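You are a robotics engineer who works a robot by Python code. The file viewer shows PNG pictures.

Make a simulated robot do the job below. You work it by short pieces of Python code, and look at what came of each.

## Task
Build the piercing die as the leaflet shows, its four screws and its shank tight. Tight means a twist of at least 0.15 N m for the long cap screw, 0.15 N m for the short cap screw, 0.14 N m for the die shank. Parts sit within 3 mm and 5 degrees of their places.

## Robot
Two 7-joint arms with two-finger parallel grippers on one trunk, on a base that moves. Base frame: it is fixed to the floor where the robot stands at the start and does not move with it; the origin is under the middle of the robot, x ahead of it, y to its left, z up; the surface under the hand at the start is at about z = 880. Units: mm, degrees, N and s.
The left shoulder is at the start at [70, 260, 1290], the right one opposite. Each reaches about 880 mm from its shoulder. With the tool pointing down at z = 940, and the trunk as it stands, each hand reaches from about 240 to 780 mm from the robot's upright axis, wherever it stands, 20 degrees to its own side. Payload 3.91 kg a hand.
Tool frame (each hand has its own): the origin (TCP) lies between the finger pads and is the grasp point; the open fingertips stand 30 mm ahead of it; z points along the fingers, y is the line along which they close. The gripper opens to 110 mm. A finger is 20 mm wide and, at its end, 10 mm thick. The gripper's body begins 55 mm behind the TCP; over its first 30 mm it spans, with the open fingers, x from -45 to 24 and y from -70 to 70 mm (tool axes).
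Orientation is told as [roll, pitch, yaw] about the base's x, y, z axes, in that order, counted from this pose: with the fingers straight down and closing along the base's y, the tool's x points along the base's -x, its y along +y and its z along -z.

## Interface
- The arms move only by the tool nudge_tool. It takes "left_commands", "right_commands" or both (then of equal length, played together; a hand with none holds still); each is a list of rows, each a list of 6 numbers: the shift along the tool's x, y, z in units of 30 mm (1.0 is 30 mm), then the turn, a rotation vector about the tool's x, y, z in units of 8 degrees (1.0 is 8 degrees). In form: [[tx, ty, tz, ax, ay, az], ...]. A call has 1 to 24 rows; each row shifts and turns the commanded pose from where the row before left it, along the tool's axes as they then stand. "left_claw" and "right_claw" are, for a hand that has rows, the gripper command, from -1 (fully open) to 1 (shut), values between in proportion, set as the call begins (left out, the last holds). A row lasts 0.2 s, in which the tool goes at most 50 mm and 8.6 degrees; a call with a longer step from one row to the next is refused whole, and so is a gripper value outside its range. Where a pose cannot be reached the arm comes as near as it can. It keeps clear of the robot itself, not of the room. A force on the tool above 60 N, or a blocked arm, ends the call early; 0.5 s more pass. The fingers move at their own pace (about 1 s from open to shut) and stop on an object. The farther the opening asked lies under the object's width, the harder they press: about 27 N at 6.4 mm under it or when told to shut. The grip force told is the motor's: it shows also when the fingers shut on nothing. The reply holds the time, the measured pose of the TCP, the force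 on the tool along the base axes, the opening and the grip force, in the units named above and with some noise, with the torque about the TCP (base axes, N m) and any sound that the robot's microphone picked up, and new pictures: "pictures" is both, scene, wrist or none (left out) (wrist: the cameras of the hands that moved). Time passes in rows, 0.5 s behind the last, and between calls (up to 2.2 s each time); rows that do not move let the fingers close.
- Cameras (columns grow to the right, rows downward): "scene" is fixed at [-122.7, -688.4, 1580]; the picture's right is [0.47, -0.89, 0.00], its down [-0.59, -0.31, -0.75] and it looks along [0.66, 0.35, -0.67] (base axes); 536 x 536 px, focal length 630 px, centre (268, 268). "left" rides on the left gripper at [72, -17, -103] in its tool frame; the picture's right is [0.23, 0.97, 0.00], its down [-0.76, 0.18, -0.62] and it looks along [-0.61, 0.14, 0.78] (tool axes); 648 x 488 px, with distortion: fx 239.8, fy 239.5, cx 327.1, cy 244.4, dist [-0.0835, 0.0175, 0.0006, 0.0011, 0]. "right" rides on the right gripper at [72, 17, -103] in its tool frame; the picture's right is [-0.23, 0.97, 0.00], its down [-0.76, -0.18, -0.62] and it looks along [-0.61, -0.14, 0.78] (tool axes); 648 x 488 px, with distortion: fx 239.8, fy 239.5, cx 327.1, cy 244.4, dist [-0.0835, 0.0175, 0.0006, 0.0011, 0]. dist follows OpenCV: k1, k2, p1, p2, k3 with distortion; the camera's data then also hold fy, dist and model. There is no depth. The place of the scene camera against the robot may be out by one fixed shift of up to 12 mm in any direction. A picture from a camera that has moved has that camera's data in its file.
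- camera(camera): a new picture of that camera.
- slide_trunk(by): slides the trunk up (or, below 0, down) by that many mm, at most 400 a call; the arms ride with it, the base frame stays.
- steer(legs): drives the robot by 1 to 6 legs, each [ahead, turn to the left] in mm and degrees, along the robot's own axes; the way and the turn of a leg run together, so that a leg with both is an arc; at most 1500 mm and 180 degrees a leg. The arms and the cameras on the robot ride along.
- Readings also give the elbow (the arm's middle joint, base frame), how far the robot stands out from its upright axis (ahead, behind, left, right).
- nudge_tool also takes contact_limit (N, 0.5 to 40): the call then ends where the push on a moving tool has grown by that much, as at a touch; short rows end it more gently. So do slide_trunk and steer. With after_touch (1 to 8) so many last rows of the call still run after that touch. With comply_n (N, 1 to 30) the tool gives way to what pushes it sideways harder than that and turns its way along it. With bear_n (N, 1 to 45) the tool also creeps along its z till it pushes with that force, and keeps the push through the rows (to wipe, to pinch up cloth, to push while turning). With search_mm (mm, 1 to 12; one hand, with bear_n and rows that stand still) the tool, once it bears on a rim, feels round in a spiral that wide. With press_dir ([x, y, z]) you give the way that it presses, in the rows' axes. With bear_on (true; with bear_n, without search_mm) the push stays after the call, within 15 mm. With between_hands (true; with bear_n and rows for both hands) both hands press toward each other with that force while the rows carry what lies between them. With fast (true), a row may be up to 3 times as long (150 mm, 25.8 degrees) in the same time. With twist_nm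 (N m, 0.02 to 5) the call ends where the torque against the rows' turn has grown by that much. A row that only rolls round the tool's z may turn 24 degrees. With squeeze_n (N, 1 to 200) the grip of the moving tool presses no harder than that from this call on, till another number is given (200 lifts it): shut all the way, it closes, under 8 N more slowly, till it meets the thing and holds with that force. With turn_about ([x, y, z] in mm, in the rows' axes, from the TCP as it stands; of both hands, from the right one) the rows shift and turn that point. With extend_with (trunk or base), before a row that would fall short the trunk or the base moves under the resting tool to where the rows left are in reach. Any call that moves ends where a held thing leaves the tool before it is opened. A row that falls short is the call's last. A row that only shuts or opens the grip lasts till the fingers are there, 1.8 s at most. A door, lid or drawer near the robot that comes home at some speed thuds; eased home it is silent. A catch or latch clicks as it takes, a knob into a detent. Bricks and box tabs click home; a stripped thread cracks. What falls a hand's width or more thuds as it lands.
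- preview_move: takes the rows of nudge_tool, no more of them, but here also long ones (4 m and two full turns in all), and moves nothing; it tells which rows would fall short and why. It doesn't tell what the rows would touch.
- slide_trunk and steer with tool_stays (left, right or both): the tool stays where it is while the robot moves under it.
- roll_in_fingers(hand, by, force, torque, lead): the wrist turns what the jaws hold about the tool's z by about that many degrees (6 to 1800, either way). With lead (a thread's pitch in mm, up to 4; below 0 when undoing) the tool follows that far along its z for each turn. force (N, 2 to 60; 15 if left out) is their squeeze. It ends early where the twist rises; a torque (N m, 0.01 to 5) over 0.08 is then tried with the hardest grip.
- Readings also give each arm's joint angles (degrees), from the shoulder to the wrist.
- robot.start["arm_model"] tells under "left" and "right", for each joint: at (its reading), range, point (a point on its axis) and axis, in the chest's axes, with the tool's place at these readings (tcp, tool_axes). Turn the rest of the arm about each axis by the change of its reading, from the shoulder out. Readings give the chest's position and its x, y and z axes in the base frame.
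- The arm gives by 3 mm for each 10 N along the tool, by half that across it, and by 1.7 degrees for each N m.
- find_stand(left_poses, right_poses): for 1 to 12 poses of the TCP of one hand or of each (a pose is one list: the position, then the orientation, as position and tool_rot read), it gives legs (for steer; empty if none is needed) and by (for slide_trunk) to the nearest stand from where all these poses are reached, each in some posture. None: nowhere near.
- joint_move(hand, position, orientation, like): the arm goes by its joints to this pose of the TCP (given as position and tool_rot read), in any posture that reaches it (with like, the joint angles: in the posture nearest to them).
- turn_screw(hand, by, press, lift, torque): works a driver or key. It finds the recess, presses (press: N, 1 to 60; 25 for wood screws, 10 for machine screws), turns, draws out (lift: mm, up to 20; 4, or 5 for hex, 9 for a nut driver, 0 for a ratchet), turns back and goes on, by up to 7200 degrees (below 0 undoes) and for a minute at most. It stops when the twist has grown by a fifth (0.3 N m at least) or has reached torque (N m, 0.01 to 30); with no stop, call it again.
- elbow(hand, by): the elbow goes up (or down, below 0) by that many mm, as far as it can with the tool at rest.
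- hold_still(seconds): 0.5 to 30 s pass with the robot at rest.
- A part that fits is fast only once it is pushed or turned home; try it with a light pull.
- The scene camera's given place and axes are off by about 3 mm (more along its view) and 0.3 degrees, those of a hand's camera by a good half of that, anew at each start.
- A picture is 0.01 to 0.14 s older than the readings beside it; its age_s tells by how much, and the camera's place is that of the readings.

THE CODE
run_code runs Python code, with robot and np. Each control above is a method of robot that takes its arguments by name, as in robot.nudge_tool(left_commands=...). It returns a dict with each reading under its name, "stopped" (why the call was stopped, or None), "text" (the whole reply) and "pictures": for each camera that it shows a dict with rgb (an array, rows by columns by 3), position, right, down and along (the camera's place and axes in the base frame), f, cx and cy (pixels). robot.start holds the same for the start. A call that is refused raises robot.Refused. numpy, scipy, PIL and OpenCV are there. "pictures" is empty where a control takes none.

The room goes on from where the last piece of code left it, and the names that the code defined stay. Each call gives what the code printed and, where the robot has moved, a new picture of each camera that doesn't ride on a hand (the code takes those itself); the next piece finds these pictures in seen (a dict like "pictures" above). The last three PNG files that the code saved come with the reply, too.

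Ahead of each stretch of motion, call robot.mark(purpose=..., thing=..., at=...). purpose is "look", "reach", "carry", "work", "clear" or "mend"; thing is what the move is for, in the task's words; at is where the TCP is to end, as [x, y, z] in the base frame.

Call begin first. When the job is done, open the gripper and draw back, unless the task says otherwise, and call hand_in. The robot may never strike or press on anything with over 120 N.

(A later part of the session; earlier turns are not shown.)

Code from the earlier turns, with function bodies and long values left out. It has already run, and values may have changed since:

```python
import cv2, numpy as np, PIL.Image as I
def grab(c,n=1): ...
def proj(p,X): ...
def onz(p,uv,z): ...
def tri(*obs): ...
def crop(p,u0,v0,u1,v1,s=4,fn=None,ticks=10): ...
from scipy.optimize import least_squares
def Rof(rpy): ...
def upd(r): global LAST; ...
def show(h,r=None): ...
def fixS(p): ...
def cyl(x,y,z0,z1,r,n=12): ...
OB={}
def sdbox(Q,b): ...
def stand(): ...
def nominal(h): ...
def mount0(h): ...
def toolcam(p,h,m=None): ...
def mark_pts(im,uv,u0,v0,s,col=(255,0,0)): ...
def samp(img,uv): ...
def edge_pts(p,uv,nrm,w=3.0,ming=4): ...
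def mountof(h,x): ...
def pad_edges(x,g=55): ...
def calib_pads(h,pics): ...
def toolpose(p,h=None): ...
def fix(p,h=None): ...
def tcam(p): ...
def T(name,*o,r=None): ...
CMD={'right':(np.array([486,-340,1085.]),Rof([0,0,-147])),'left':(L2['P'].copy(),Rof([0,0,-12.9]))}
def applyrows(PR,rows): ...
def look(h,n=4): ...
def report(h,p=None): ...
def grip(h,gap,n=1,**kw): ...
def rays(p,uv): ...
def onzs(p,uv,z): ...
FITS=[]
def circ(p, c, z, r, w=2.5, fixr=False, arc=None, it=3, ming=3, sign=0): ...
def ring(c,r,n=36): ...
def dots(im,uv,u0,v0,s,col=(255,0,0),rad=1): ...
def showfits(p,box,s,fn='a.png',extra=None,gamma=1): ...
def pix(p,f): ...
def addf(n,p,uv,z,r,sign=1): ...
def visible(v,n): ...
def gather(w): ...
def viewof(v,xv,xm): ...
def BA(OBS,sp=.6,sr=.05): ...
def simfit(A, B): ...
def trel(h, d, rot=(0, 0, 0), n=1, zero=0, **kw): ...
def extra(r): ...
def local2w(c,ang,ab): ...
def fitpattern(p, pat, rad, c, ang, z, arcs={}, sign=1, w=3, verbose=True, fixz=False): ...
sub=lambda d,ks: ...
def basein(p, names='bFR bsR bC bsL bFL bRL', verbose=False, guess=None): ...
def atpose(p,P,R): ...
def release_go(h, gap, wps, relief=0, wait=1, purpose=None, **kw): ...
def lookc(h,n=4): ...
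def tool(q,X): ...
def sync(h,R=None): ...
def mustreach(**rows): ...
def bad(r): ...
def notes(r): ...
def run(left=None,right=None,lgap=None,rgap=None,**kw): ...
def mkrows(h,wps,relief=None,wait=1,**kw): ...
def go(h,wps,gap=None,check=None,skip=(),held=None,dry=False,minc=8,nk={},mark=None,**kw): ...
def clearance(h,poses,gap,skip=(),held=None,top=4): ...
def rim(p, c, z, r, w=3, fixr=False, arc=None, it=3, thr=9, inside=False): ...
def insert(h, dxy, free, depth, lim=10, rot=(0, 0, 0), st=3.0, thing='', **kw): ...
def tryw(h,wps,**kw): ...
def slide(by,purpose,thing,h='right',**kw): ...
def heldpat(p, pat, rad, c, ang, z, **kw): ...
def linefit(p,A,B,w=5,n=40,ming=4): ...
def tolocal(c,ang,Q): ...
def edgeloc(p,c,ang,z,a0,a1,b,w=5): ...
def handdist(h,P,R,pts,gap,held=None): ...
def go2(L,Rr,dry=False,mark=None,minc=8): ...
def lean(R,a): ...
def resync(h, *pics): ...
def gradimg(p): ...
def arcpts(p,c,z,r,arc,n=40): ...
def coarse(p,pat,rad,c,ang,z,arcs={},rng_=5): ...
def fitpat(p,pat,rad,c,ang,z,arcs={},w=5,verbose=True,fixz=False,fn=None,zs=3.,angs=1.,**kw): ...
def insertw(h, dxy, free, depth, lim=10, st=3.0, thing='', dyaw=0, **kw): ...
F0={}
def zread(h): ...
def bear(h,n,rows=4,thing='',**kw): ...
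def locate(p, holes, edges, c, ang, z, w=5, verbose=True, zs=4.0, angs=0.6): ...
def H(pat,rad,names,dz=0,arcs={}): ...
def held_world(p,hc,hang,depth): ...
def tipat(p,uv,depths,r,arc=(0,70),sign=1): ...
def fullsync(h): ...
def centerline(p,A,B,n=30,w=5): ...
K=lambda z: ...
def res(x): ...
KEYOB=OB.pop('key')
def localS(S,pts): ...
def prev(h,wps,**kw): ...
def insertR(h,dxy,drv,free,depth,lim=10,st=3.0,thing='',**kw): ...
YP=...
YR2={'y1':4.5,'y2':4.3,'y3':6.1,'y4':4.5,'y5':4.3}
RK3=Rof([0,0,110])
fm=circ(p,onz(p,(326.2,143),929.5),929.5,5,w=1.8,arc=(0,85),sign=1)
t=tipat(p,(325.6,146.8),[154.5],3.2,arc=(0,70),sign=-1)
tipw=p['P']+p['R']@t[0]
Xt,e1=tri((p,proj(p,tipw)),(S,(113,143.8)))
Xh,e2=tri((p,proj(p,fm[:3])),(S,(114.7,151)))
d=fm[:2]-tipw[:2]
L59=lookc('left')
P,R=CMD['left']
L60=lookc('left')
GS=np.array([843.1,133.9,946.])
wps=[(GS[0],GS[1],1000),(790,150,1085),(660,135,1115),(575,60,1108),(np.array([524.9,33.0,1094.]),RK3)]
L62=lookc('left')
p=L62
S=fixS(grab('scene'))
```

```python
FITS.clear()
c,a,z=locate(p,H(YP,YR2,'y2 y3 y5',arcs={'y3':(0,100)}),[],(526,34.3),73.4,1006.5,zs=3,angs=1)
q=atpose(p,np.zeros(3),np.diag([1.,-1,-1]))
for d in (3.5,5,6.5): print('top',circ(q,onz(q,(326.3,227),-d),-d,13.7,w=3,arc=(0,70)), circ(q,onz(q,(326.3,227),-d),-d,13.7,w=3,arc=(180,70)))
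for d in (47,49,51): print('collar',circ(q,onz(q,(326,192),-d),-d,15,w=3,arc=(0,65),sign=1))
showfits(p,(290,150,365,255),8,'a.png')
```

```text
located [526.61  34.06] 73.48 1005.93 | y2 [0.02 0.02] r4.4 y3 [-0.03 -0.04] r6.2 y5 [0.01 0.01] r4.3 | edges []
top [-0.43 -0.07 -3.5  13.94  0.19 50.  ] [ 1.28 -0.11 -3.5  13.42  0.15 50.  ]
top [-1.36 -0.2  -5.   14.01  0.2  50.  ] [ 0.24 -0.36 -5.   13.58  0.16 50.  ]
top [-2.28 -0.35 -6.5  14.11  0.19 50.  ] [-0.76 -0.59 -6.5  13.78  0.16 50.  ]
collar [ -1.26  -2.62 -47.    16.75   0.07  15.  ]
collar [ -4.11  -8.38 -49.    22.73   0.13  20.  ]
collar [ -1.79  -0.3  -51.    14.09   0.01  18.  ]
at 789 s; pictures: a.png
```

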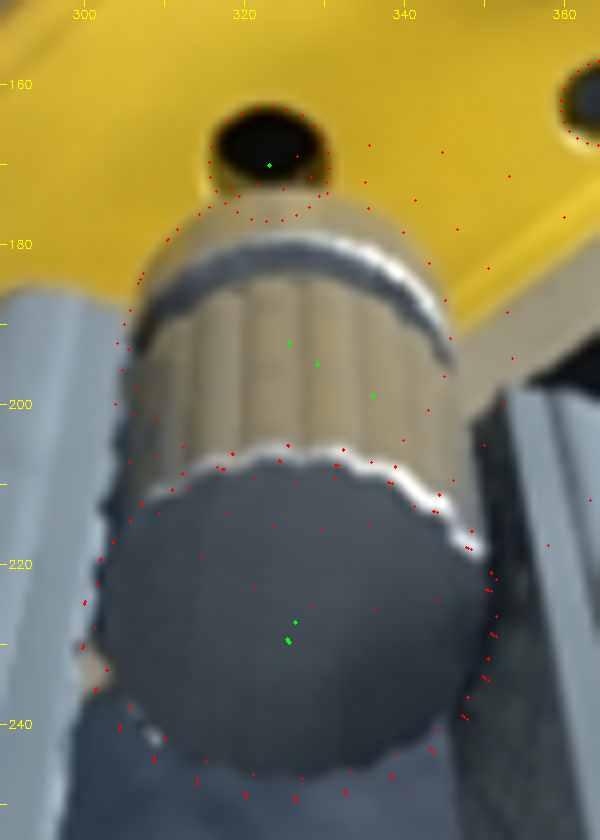

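```python
FITS.clear()
pts=np.array([(325.5,172.7),(316,175.3),(310.5,179.5),(335,174.5),(341,179.3),(344.3,185)])
for d in (47,49,51):
    Q=onzs(q,pts,-d)[:,:2]; s=least_squares(lambda x:np.linalg.norm(Q-x[:2],axis=1)-x[2],[0,0,15]); s2_=least_squares(lambda x:np.linalg.norm(Q-x[:2],axis=1)-15,[0,0]); print(d,s.x,s2_.x)
tipw=p['P']+p['R']@[-.4,.25,57]; d=c-tipw[:2]; print(d)
F0['left']=-1.8
r=insertw('left',d,22,18,lim=6,st=2.0,thing='die shank')
L63=lookc('left')
I.fromarray(crop(L63,220,90,440,270,4)).save('a.png')
S=fixS(grab('scene')); I.fromarray(crop(S,20,100,120,200,8)).save('b.png')
```

```text
47 [ 1.14  0.14 13.08] [-1.24 -0.  ]
49 [ 0.19 -0.08 13.25] [-1.97 -0.21]
51 [-0.76 -0.29 13.43] [-2.71 -0.41]
[2.21 0.87]
left t 792.2 pos [525.9, 33.1, 1063.9] rot [0.1, -0.1, 110.0] F [1.0, 0.2, -2.6] T [-0.03, 0.04, -0.01] gap 27.5 27.1 q [111, -6, -104, 126, -65, 8, -15] stop stopped in row 8 (left hand): the force on the tool changed by as much as was asked; the commanded pose now lies on the row's line, as far along as the tool got
  >> stopped in row 8 (left hand): the force on the tool changed by as much as was asked; the commanded pose now lies on the row's line, as far along as the tool got
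went down 30.1 of 40
 cam-pose [ 526.29   33.52 1063.76] [  0.23  -0.07 110.07] | reading-cmd [-1.21 -0.77 -0.  ] [0.06 0.13 0.  ] | cam-cmd [-0.83 -0.35 -0.14] [-0.01  0.24  0.07]
at 792 s; pictures: scene, a.png, b.png
```

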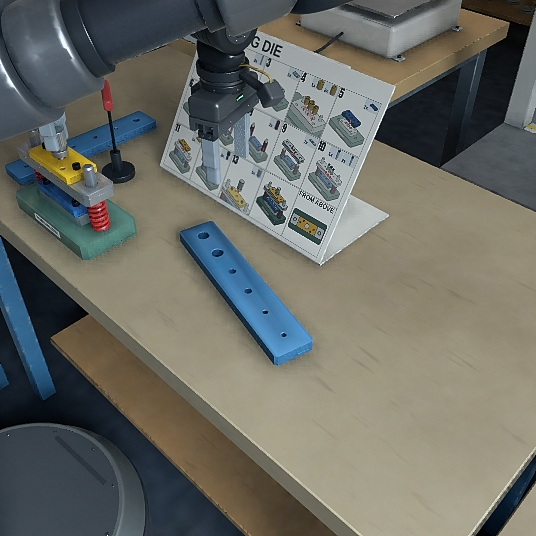

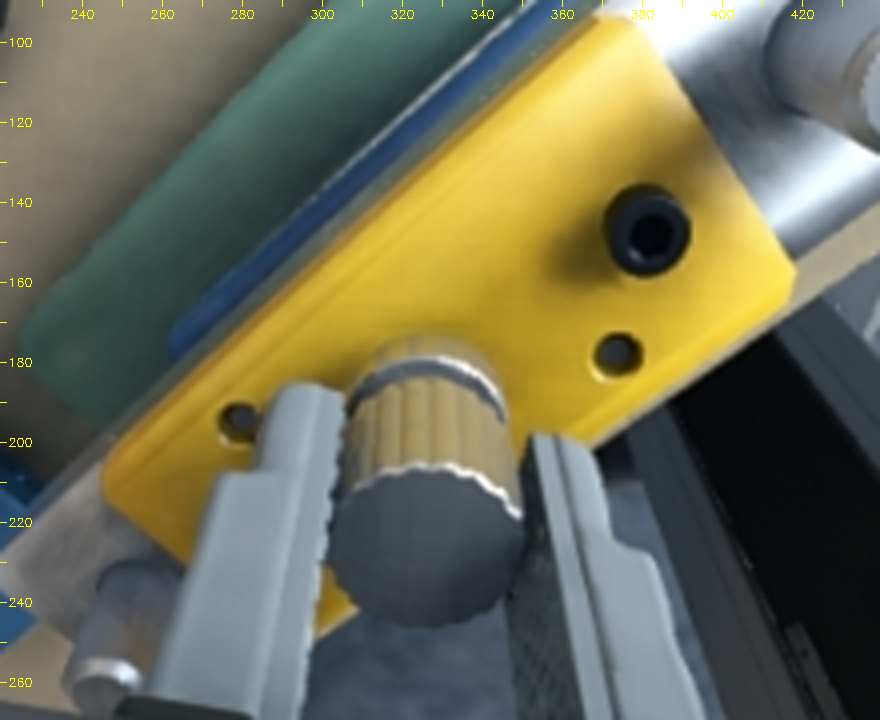

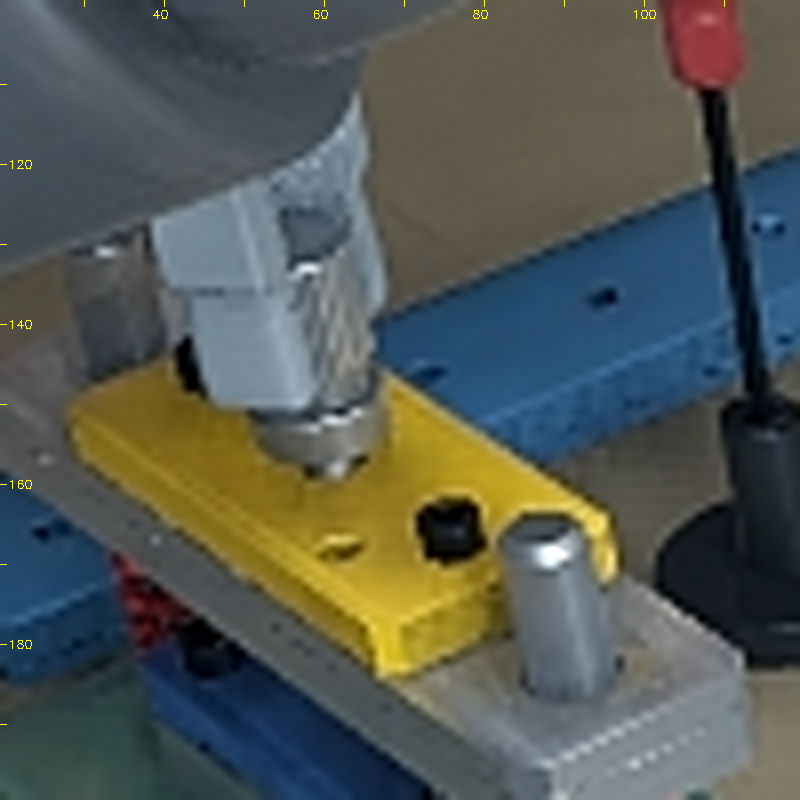

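```python
p=L63; FITS.clear()
hs=H(YP,YR2,'y2 y5',arcs={'y5':(0,100)}); hs['s1']=(np.array([-46.,0]),8.,3.4,None)
c,a,z=locate(p,hs,[],(526.6,34.06),73.48,1005.9,zs=1.5,angs=.3)
print('axis',p['P']+p['R']@[-.4,.25,57.5])
print(tool(p,np.r_[c,z]))
```

```text
located [525.99  35.31] 73.5 1005.59 | y2 [0.   0.01] r4.9 y5 [-0.   -0.01] r4.7 | edges []
axis [ 526.56   34.18 1006.41]
[-1.65  0.39 58.32]
at 792 s; pictures: none, as the robot has not moved
```

```python
P=CMD['left'][0]
robot.mark(purpose='work',thing='die shank',at=(P-[0,0,8]).round(1).tolist())
r=upd(robot.roll_in_fingers(hand='left',by=1800,force=15,torque=0.25,lead=1.5)); show('left'); notes(r); print(r['stopped'])
fullsync('left'); L64=lookc('left')
I.fromarray(crop(L64,220,90,440,270,4)).save('a.png')
S=fixS(grab('scene')); I.fromarray(crop(S,20,100,120,200,8)).save('b.png')
```

```text
left t 850.7 pos [526.0, 33.7, 1057.7] rot [0.2, 0.2, -20.0] F [0.0, -0.5, 0.4] T [-0.01, -0.02, 0.02] gap 42.7 0.0 q [98, -5, -92, 126, -83, 6, -146] stop None
  >> left_mean force: [0.02, -0.01, -0.59]
  >> right_mean force: [-0.21, 0.06, 0.06]
  >> fingers rolled: 1030.0
  >> strokes: 7
None
 cam-pose [ 526.37   34.26 1057.84] [  0.1    0.15 -19.94] | reading-cmd [-0.19 -0.28 -0.07] [ 0.05  0.01 -0.03] | cam-cmd [0.19 0.28 0.07] [-0.05 -0.01  0.03]
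at 851 s; pictures: scene, a.png, b.png
```

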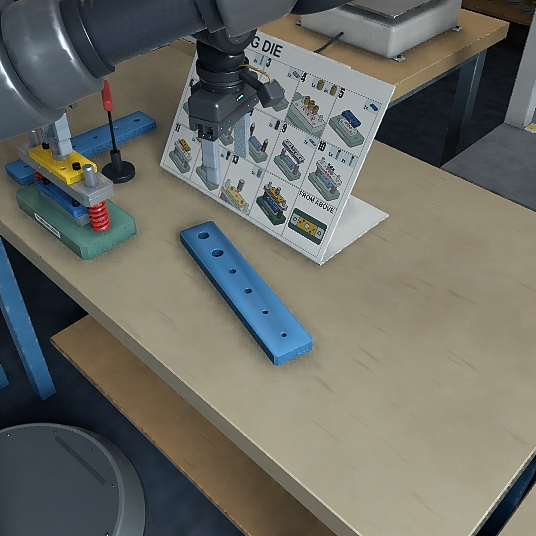

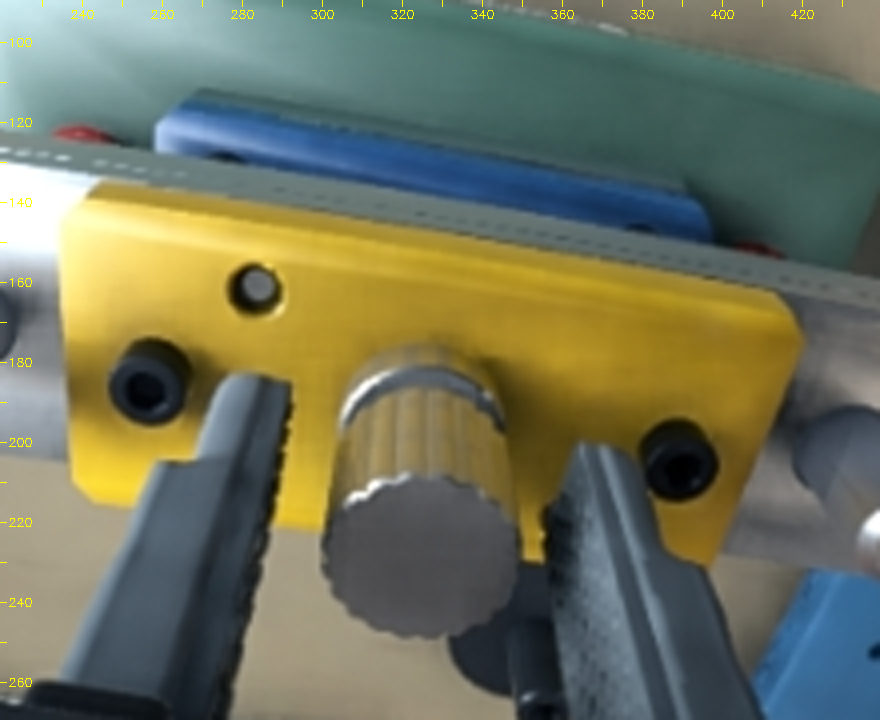

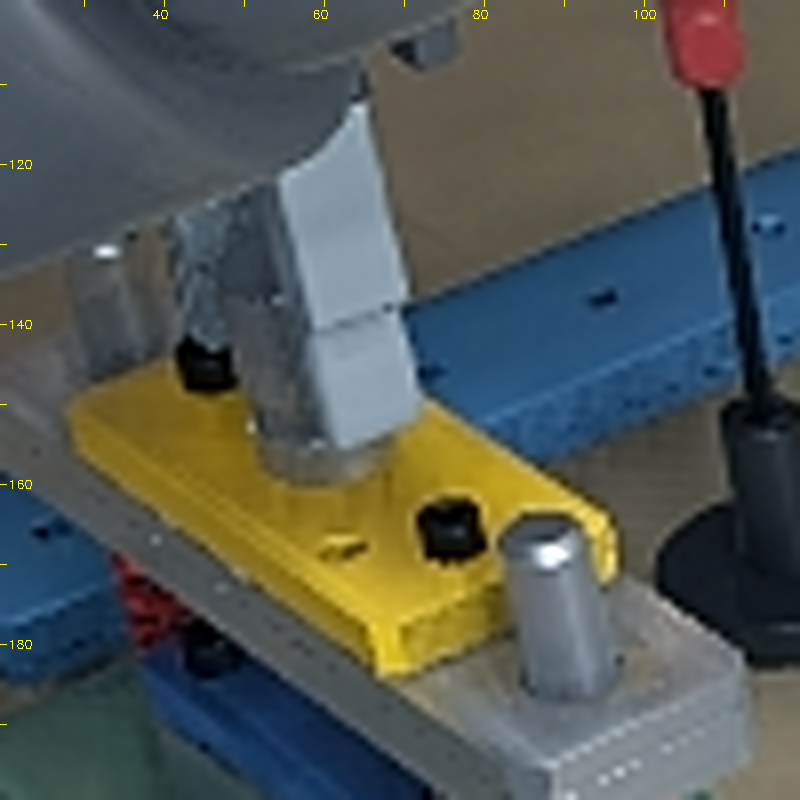

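```python
P=CMD['left'][0]
robot.mark(purpose='work',thing='die shank',at=(P-[0,0,4]).round(1).tolist())
r=upd(robot.roll_in_fingers(hand='left',by=1800,force=15,torque=0.25,lead=1.5)); show('left'); notes(r); print(r['stopped'])
fullsync('left'); L65=lookc('left')
I.fromarray(crop(L65,220,90,440,270,4)).save('a.png')
S=fixS(grab('scene')); I.fromarray(crop(S,20,100,120,200,8)).save('b.png')
```

```text
left t 893.1 pos [525.4, 33.2, 1055.6] rot [0.1, -0.5, 100.3] F [0.2, 0.7, -0.3] T [0.0, 0.02, -0.01] gap 43.6 0.0 q [97, -5, -91, 125, -85, 5, -26] stop the twist at the wrist rose to the torque asked for
  >> left_mean force: [0.05, 0.0, -0.14]
  >> right_mean force: [-0.24, -0.13, 0.01]
  >> fingers rolled: 415.0
  >> strokes: 5
  >> stopped: the twist at the wrist rose to the torque asked for
the twist at the wrist rose to the torque asked for
 cam-pose [ 527.8    32.96 1055.39] [ -0.    -0.55 100.34] | reading-cmd [-1.2   0.12  0.1 ] [-0.03  0.05 -0.02] | cam-cmd [ 1.2  -0.12 -0.1 ] [ 0.03 -0.05  0.02]
at 893 s; pictures: scene, a.png, b.png
```

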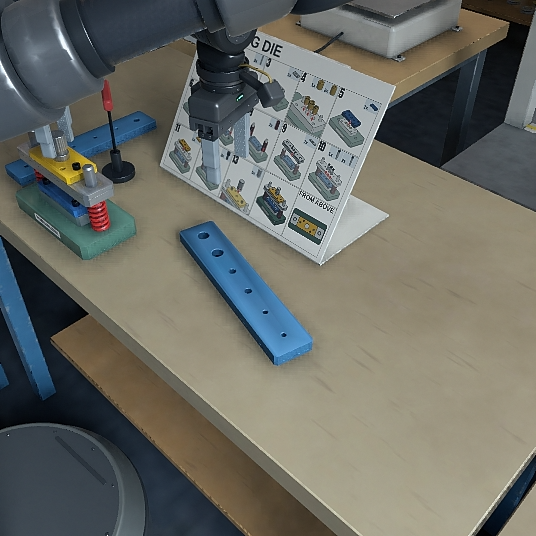

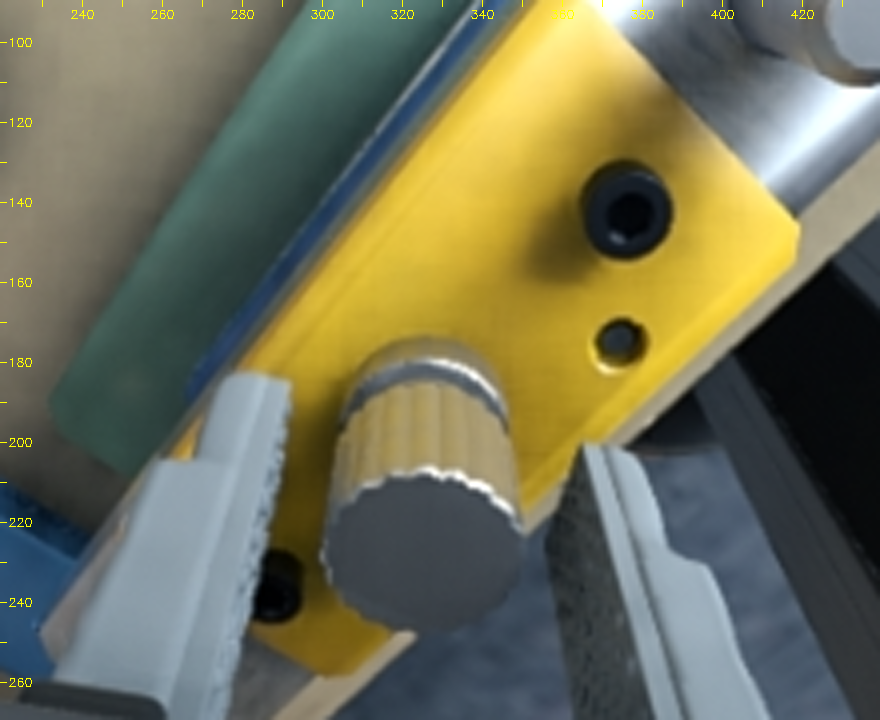

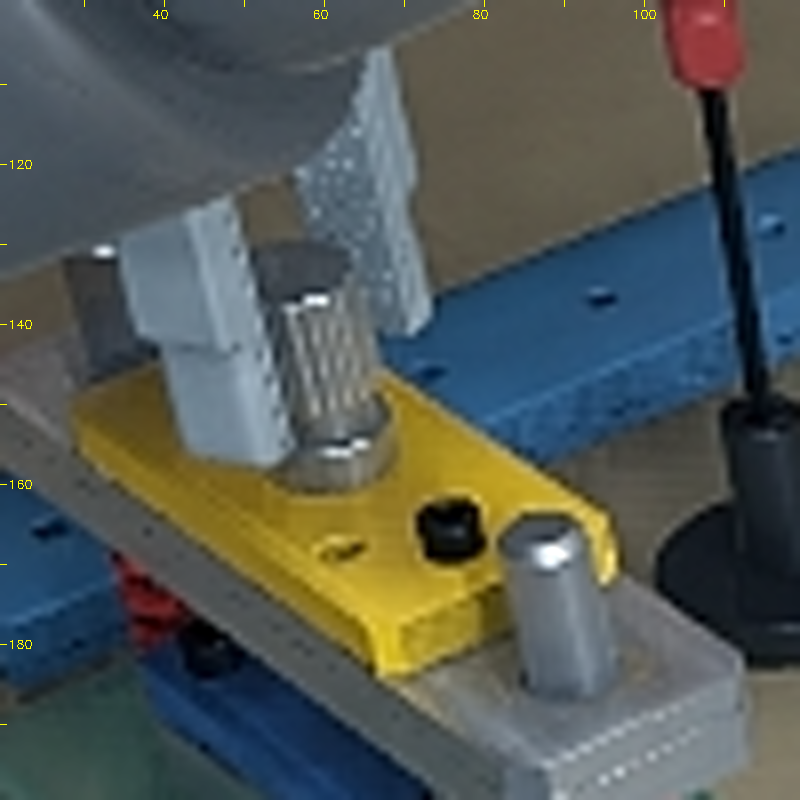

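```python
OB['shank']=cyl(526,33.8,1006,1051,15)
P,R=CMD['left']
wps=[(P[0],P[1],1125),(np.array([640,215,1160.]),Rof([0,0,100]))]
r=go('left',wps,gap=70,check=44,rad=30,mark=('clear','die shank'),minc=4)
S=fixS(grab('scene')); I.fromarray(crop(S,0,70,170,270,5)).save('a.png')
L66=lookc('left'); I.fromarray(L66['rgb']).save('b.png')
R72=lookc('right'); I.fromarray(R72['rgb']).save('c.png')
```

```text
clearance [(6.8, 'shank', 'fing', 0), (18.9, 'yellow', 'tip', 0), (27.1, 'ss1', 'tip', 0), (27.3, 'ss2', 'tip', 0)]
left t 895.2 pos [639.1, 213.7, 1160.7] rot [0.1, -0.1, 99.6] F [-0.4, 0.3, 0.1] T [-0.01, 0.03, 0.0] gap 69.3 0.1 q [126, 31, -109, 134, -69, 22, -55] stop None
 cam-pose [ 639.79  214.84 1160.22] [ 0.04 -0.09 99.74] | reading-cmd [-0.9 -1.3  0.7] [ 0.08  0.12 -0.4 ] | cam-cmd [-0.21 -0.16  0.22] [ 0.08  0.06 -0.26]
 cam-pose [ 558.75 -271.02 1088.38] [-0.19  0.38 89.64] | reading-cmd [-0.3  0.6 -1.4] [-0.4 -0.1 -0.3] | cam-cmd [-1.25 -1.02 -1.62] [-0.38 -0.19 -0.36]
at 895 s; pictures: scene, a.png, b.png, c.png
```

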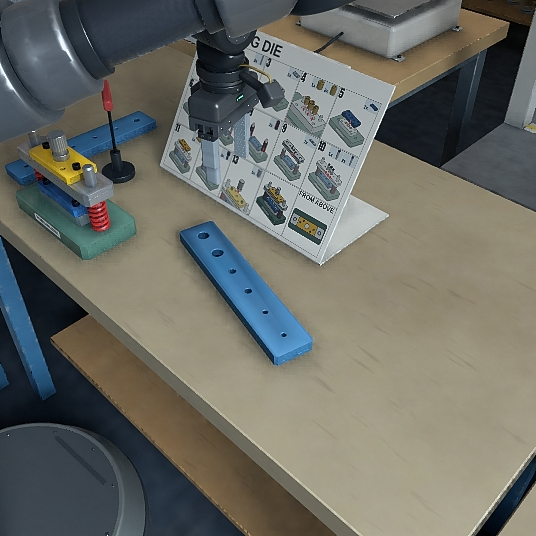

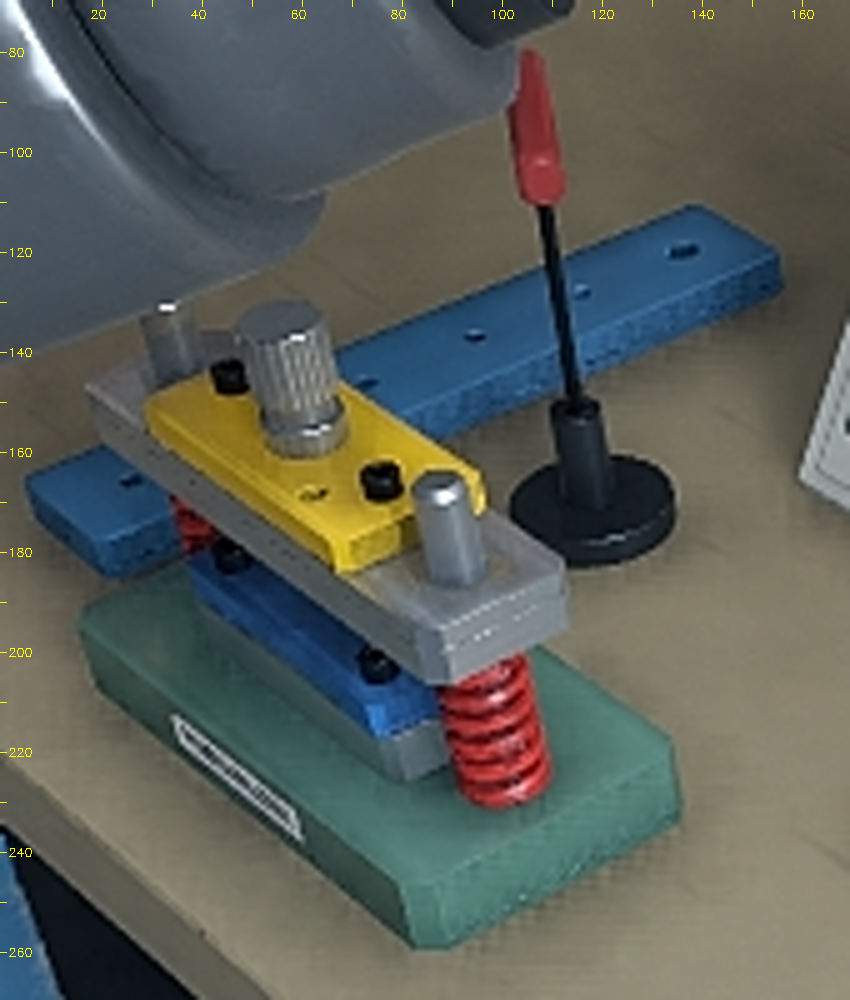

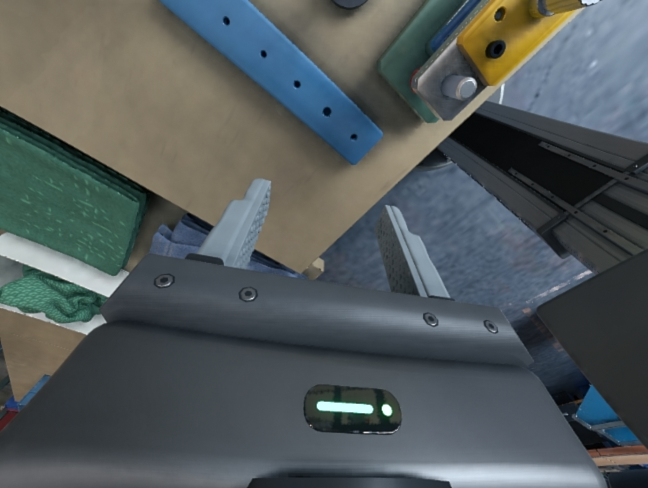

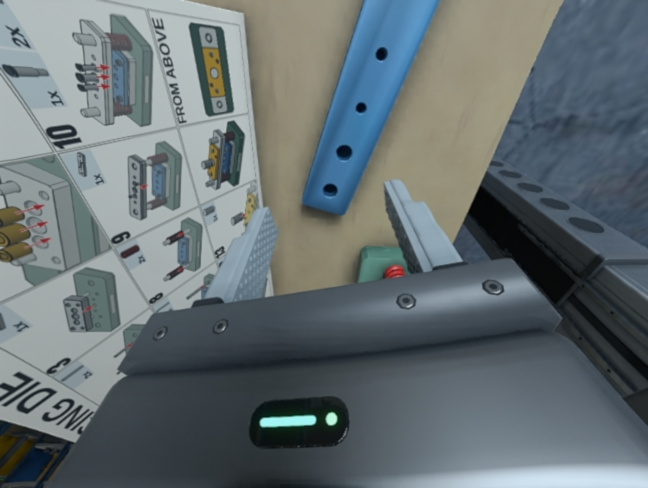

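```python
a=crop(R72,170,10,260,200,5); I.fromarray(np.rot90(a,-1)).save('a.png')
p=L65; FITS.clear()
c,a_,z=locate(p,{'y2':(YP['y2'],0,4.4,None)},[],(527,33.5),73.45,1006,zs=.5,angs=.1)
for dz in (42,44,46,48): print('shank top',dz,circ(p,c,z+dz,13.7,w=4)[[0,1,3]]-np.r_[c,0])
h=local2w(c,73.45,[-46,0])
for dz in (7,8,9,10): print('screw',dz,circ(p,h,z+dz,6.45,w=3,arc=(180,90),sign=1,fixr=True)[:2]-h)
S0=fixS(robot.start['pictures']['scene']) if 'pictures' in robot.start else None
if S0 is not None: I.fromarray(np.hstack([S0['rgb'],S['rgb']])).save('b.png')
```

```text
located [526.07  34.73] 73.45 1006.0 | y2 [ 0. -0.] r4.9 | edges []
shank top 42 [-0.39  1.49 13.69]
shank top 44 [ 0.19  0.18 13.45]
shank top 46 [ 0.73 -1.15 13.19]
shank top 48 [ 1.27 -2.48 12.94]
screw 7 [-0.5  -0.22]
screw 8 [-0.15 -0.42]
screw 9 [ 0.21 -0.63]
screw 10 [ 0.54 -0.84]
at 895 s; pictures: a.png, b.png
```

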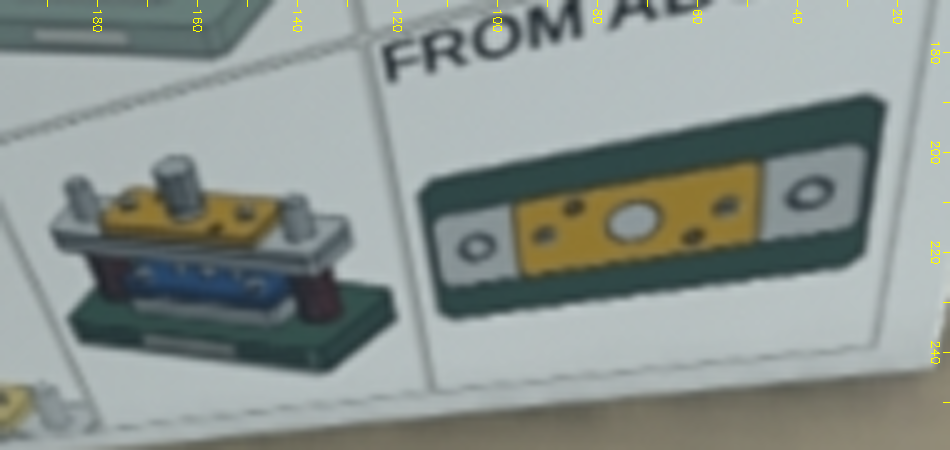

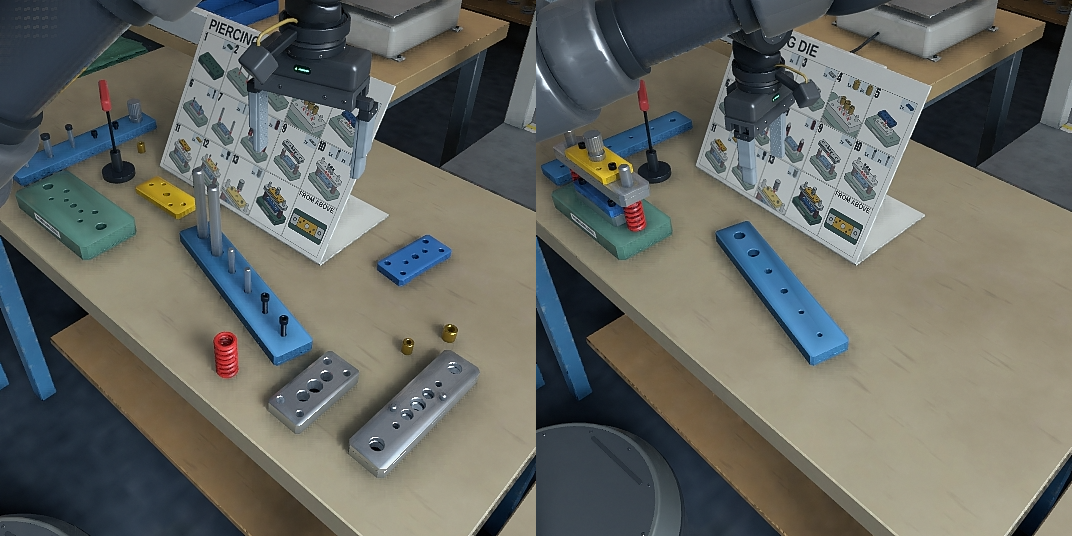

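Request:
hand_in()

```text
Handed in.
```

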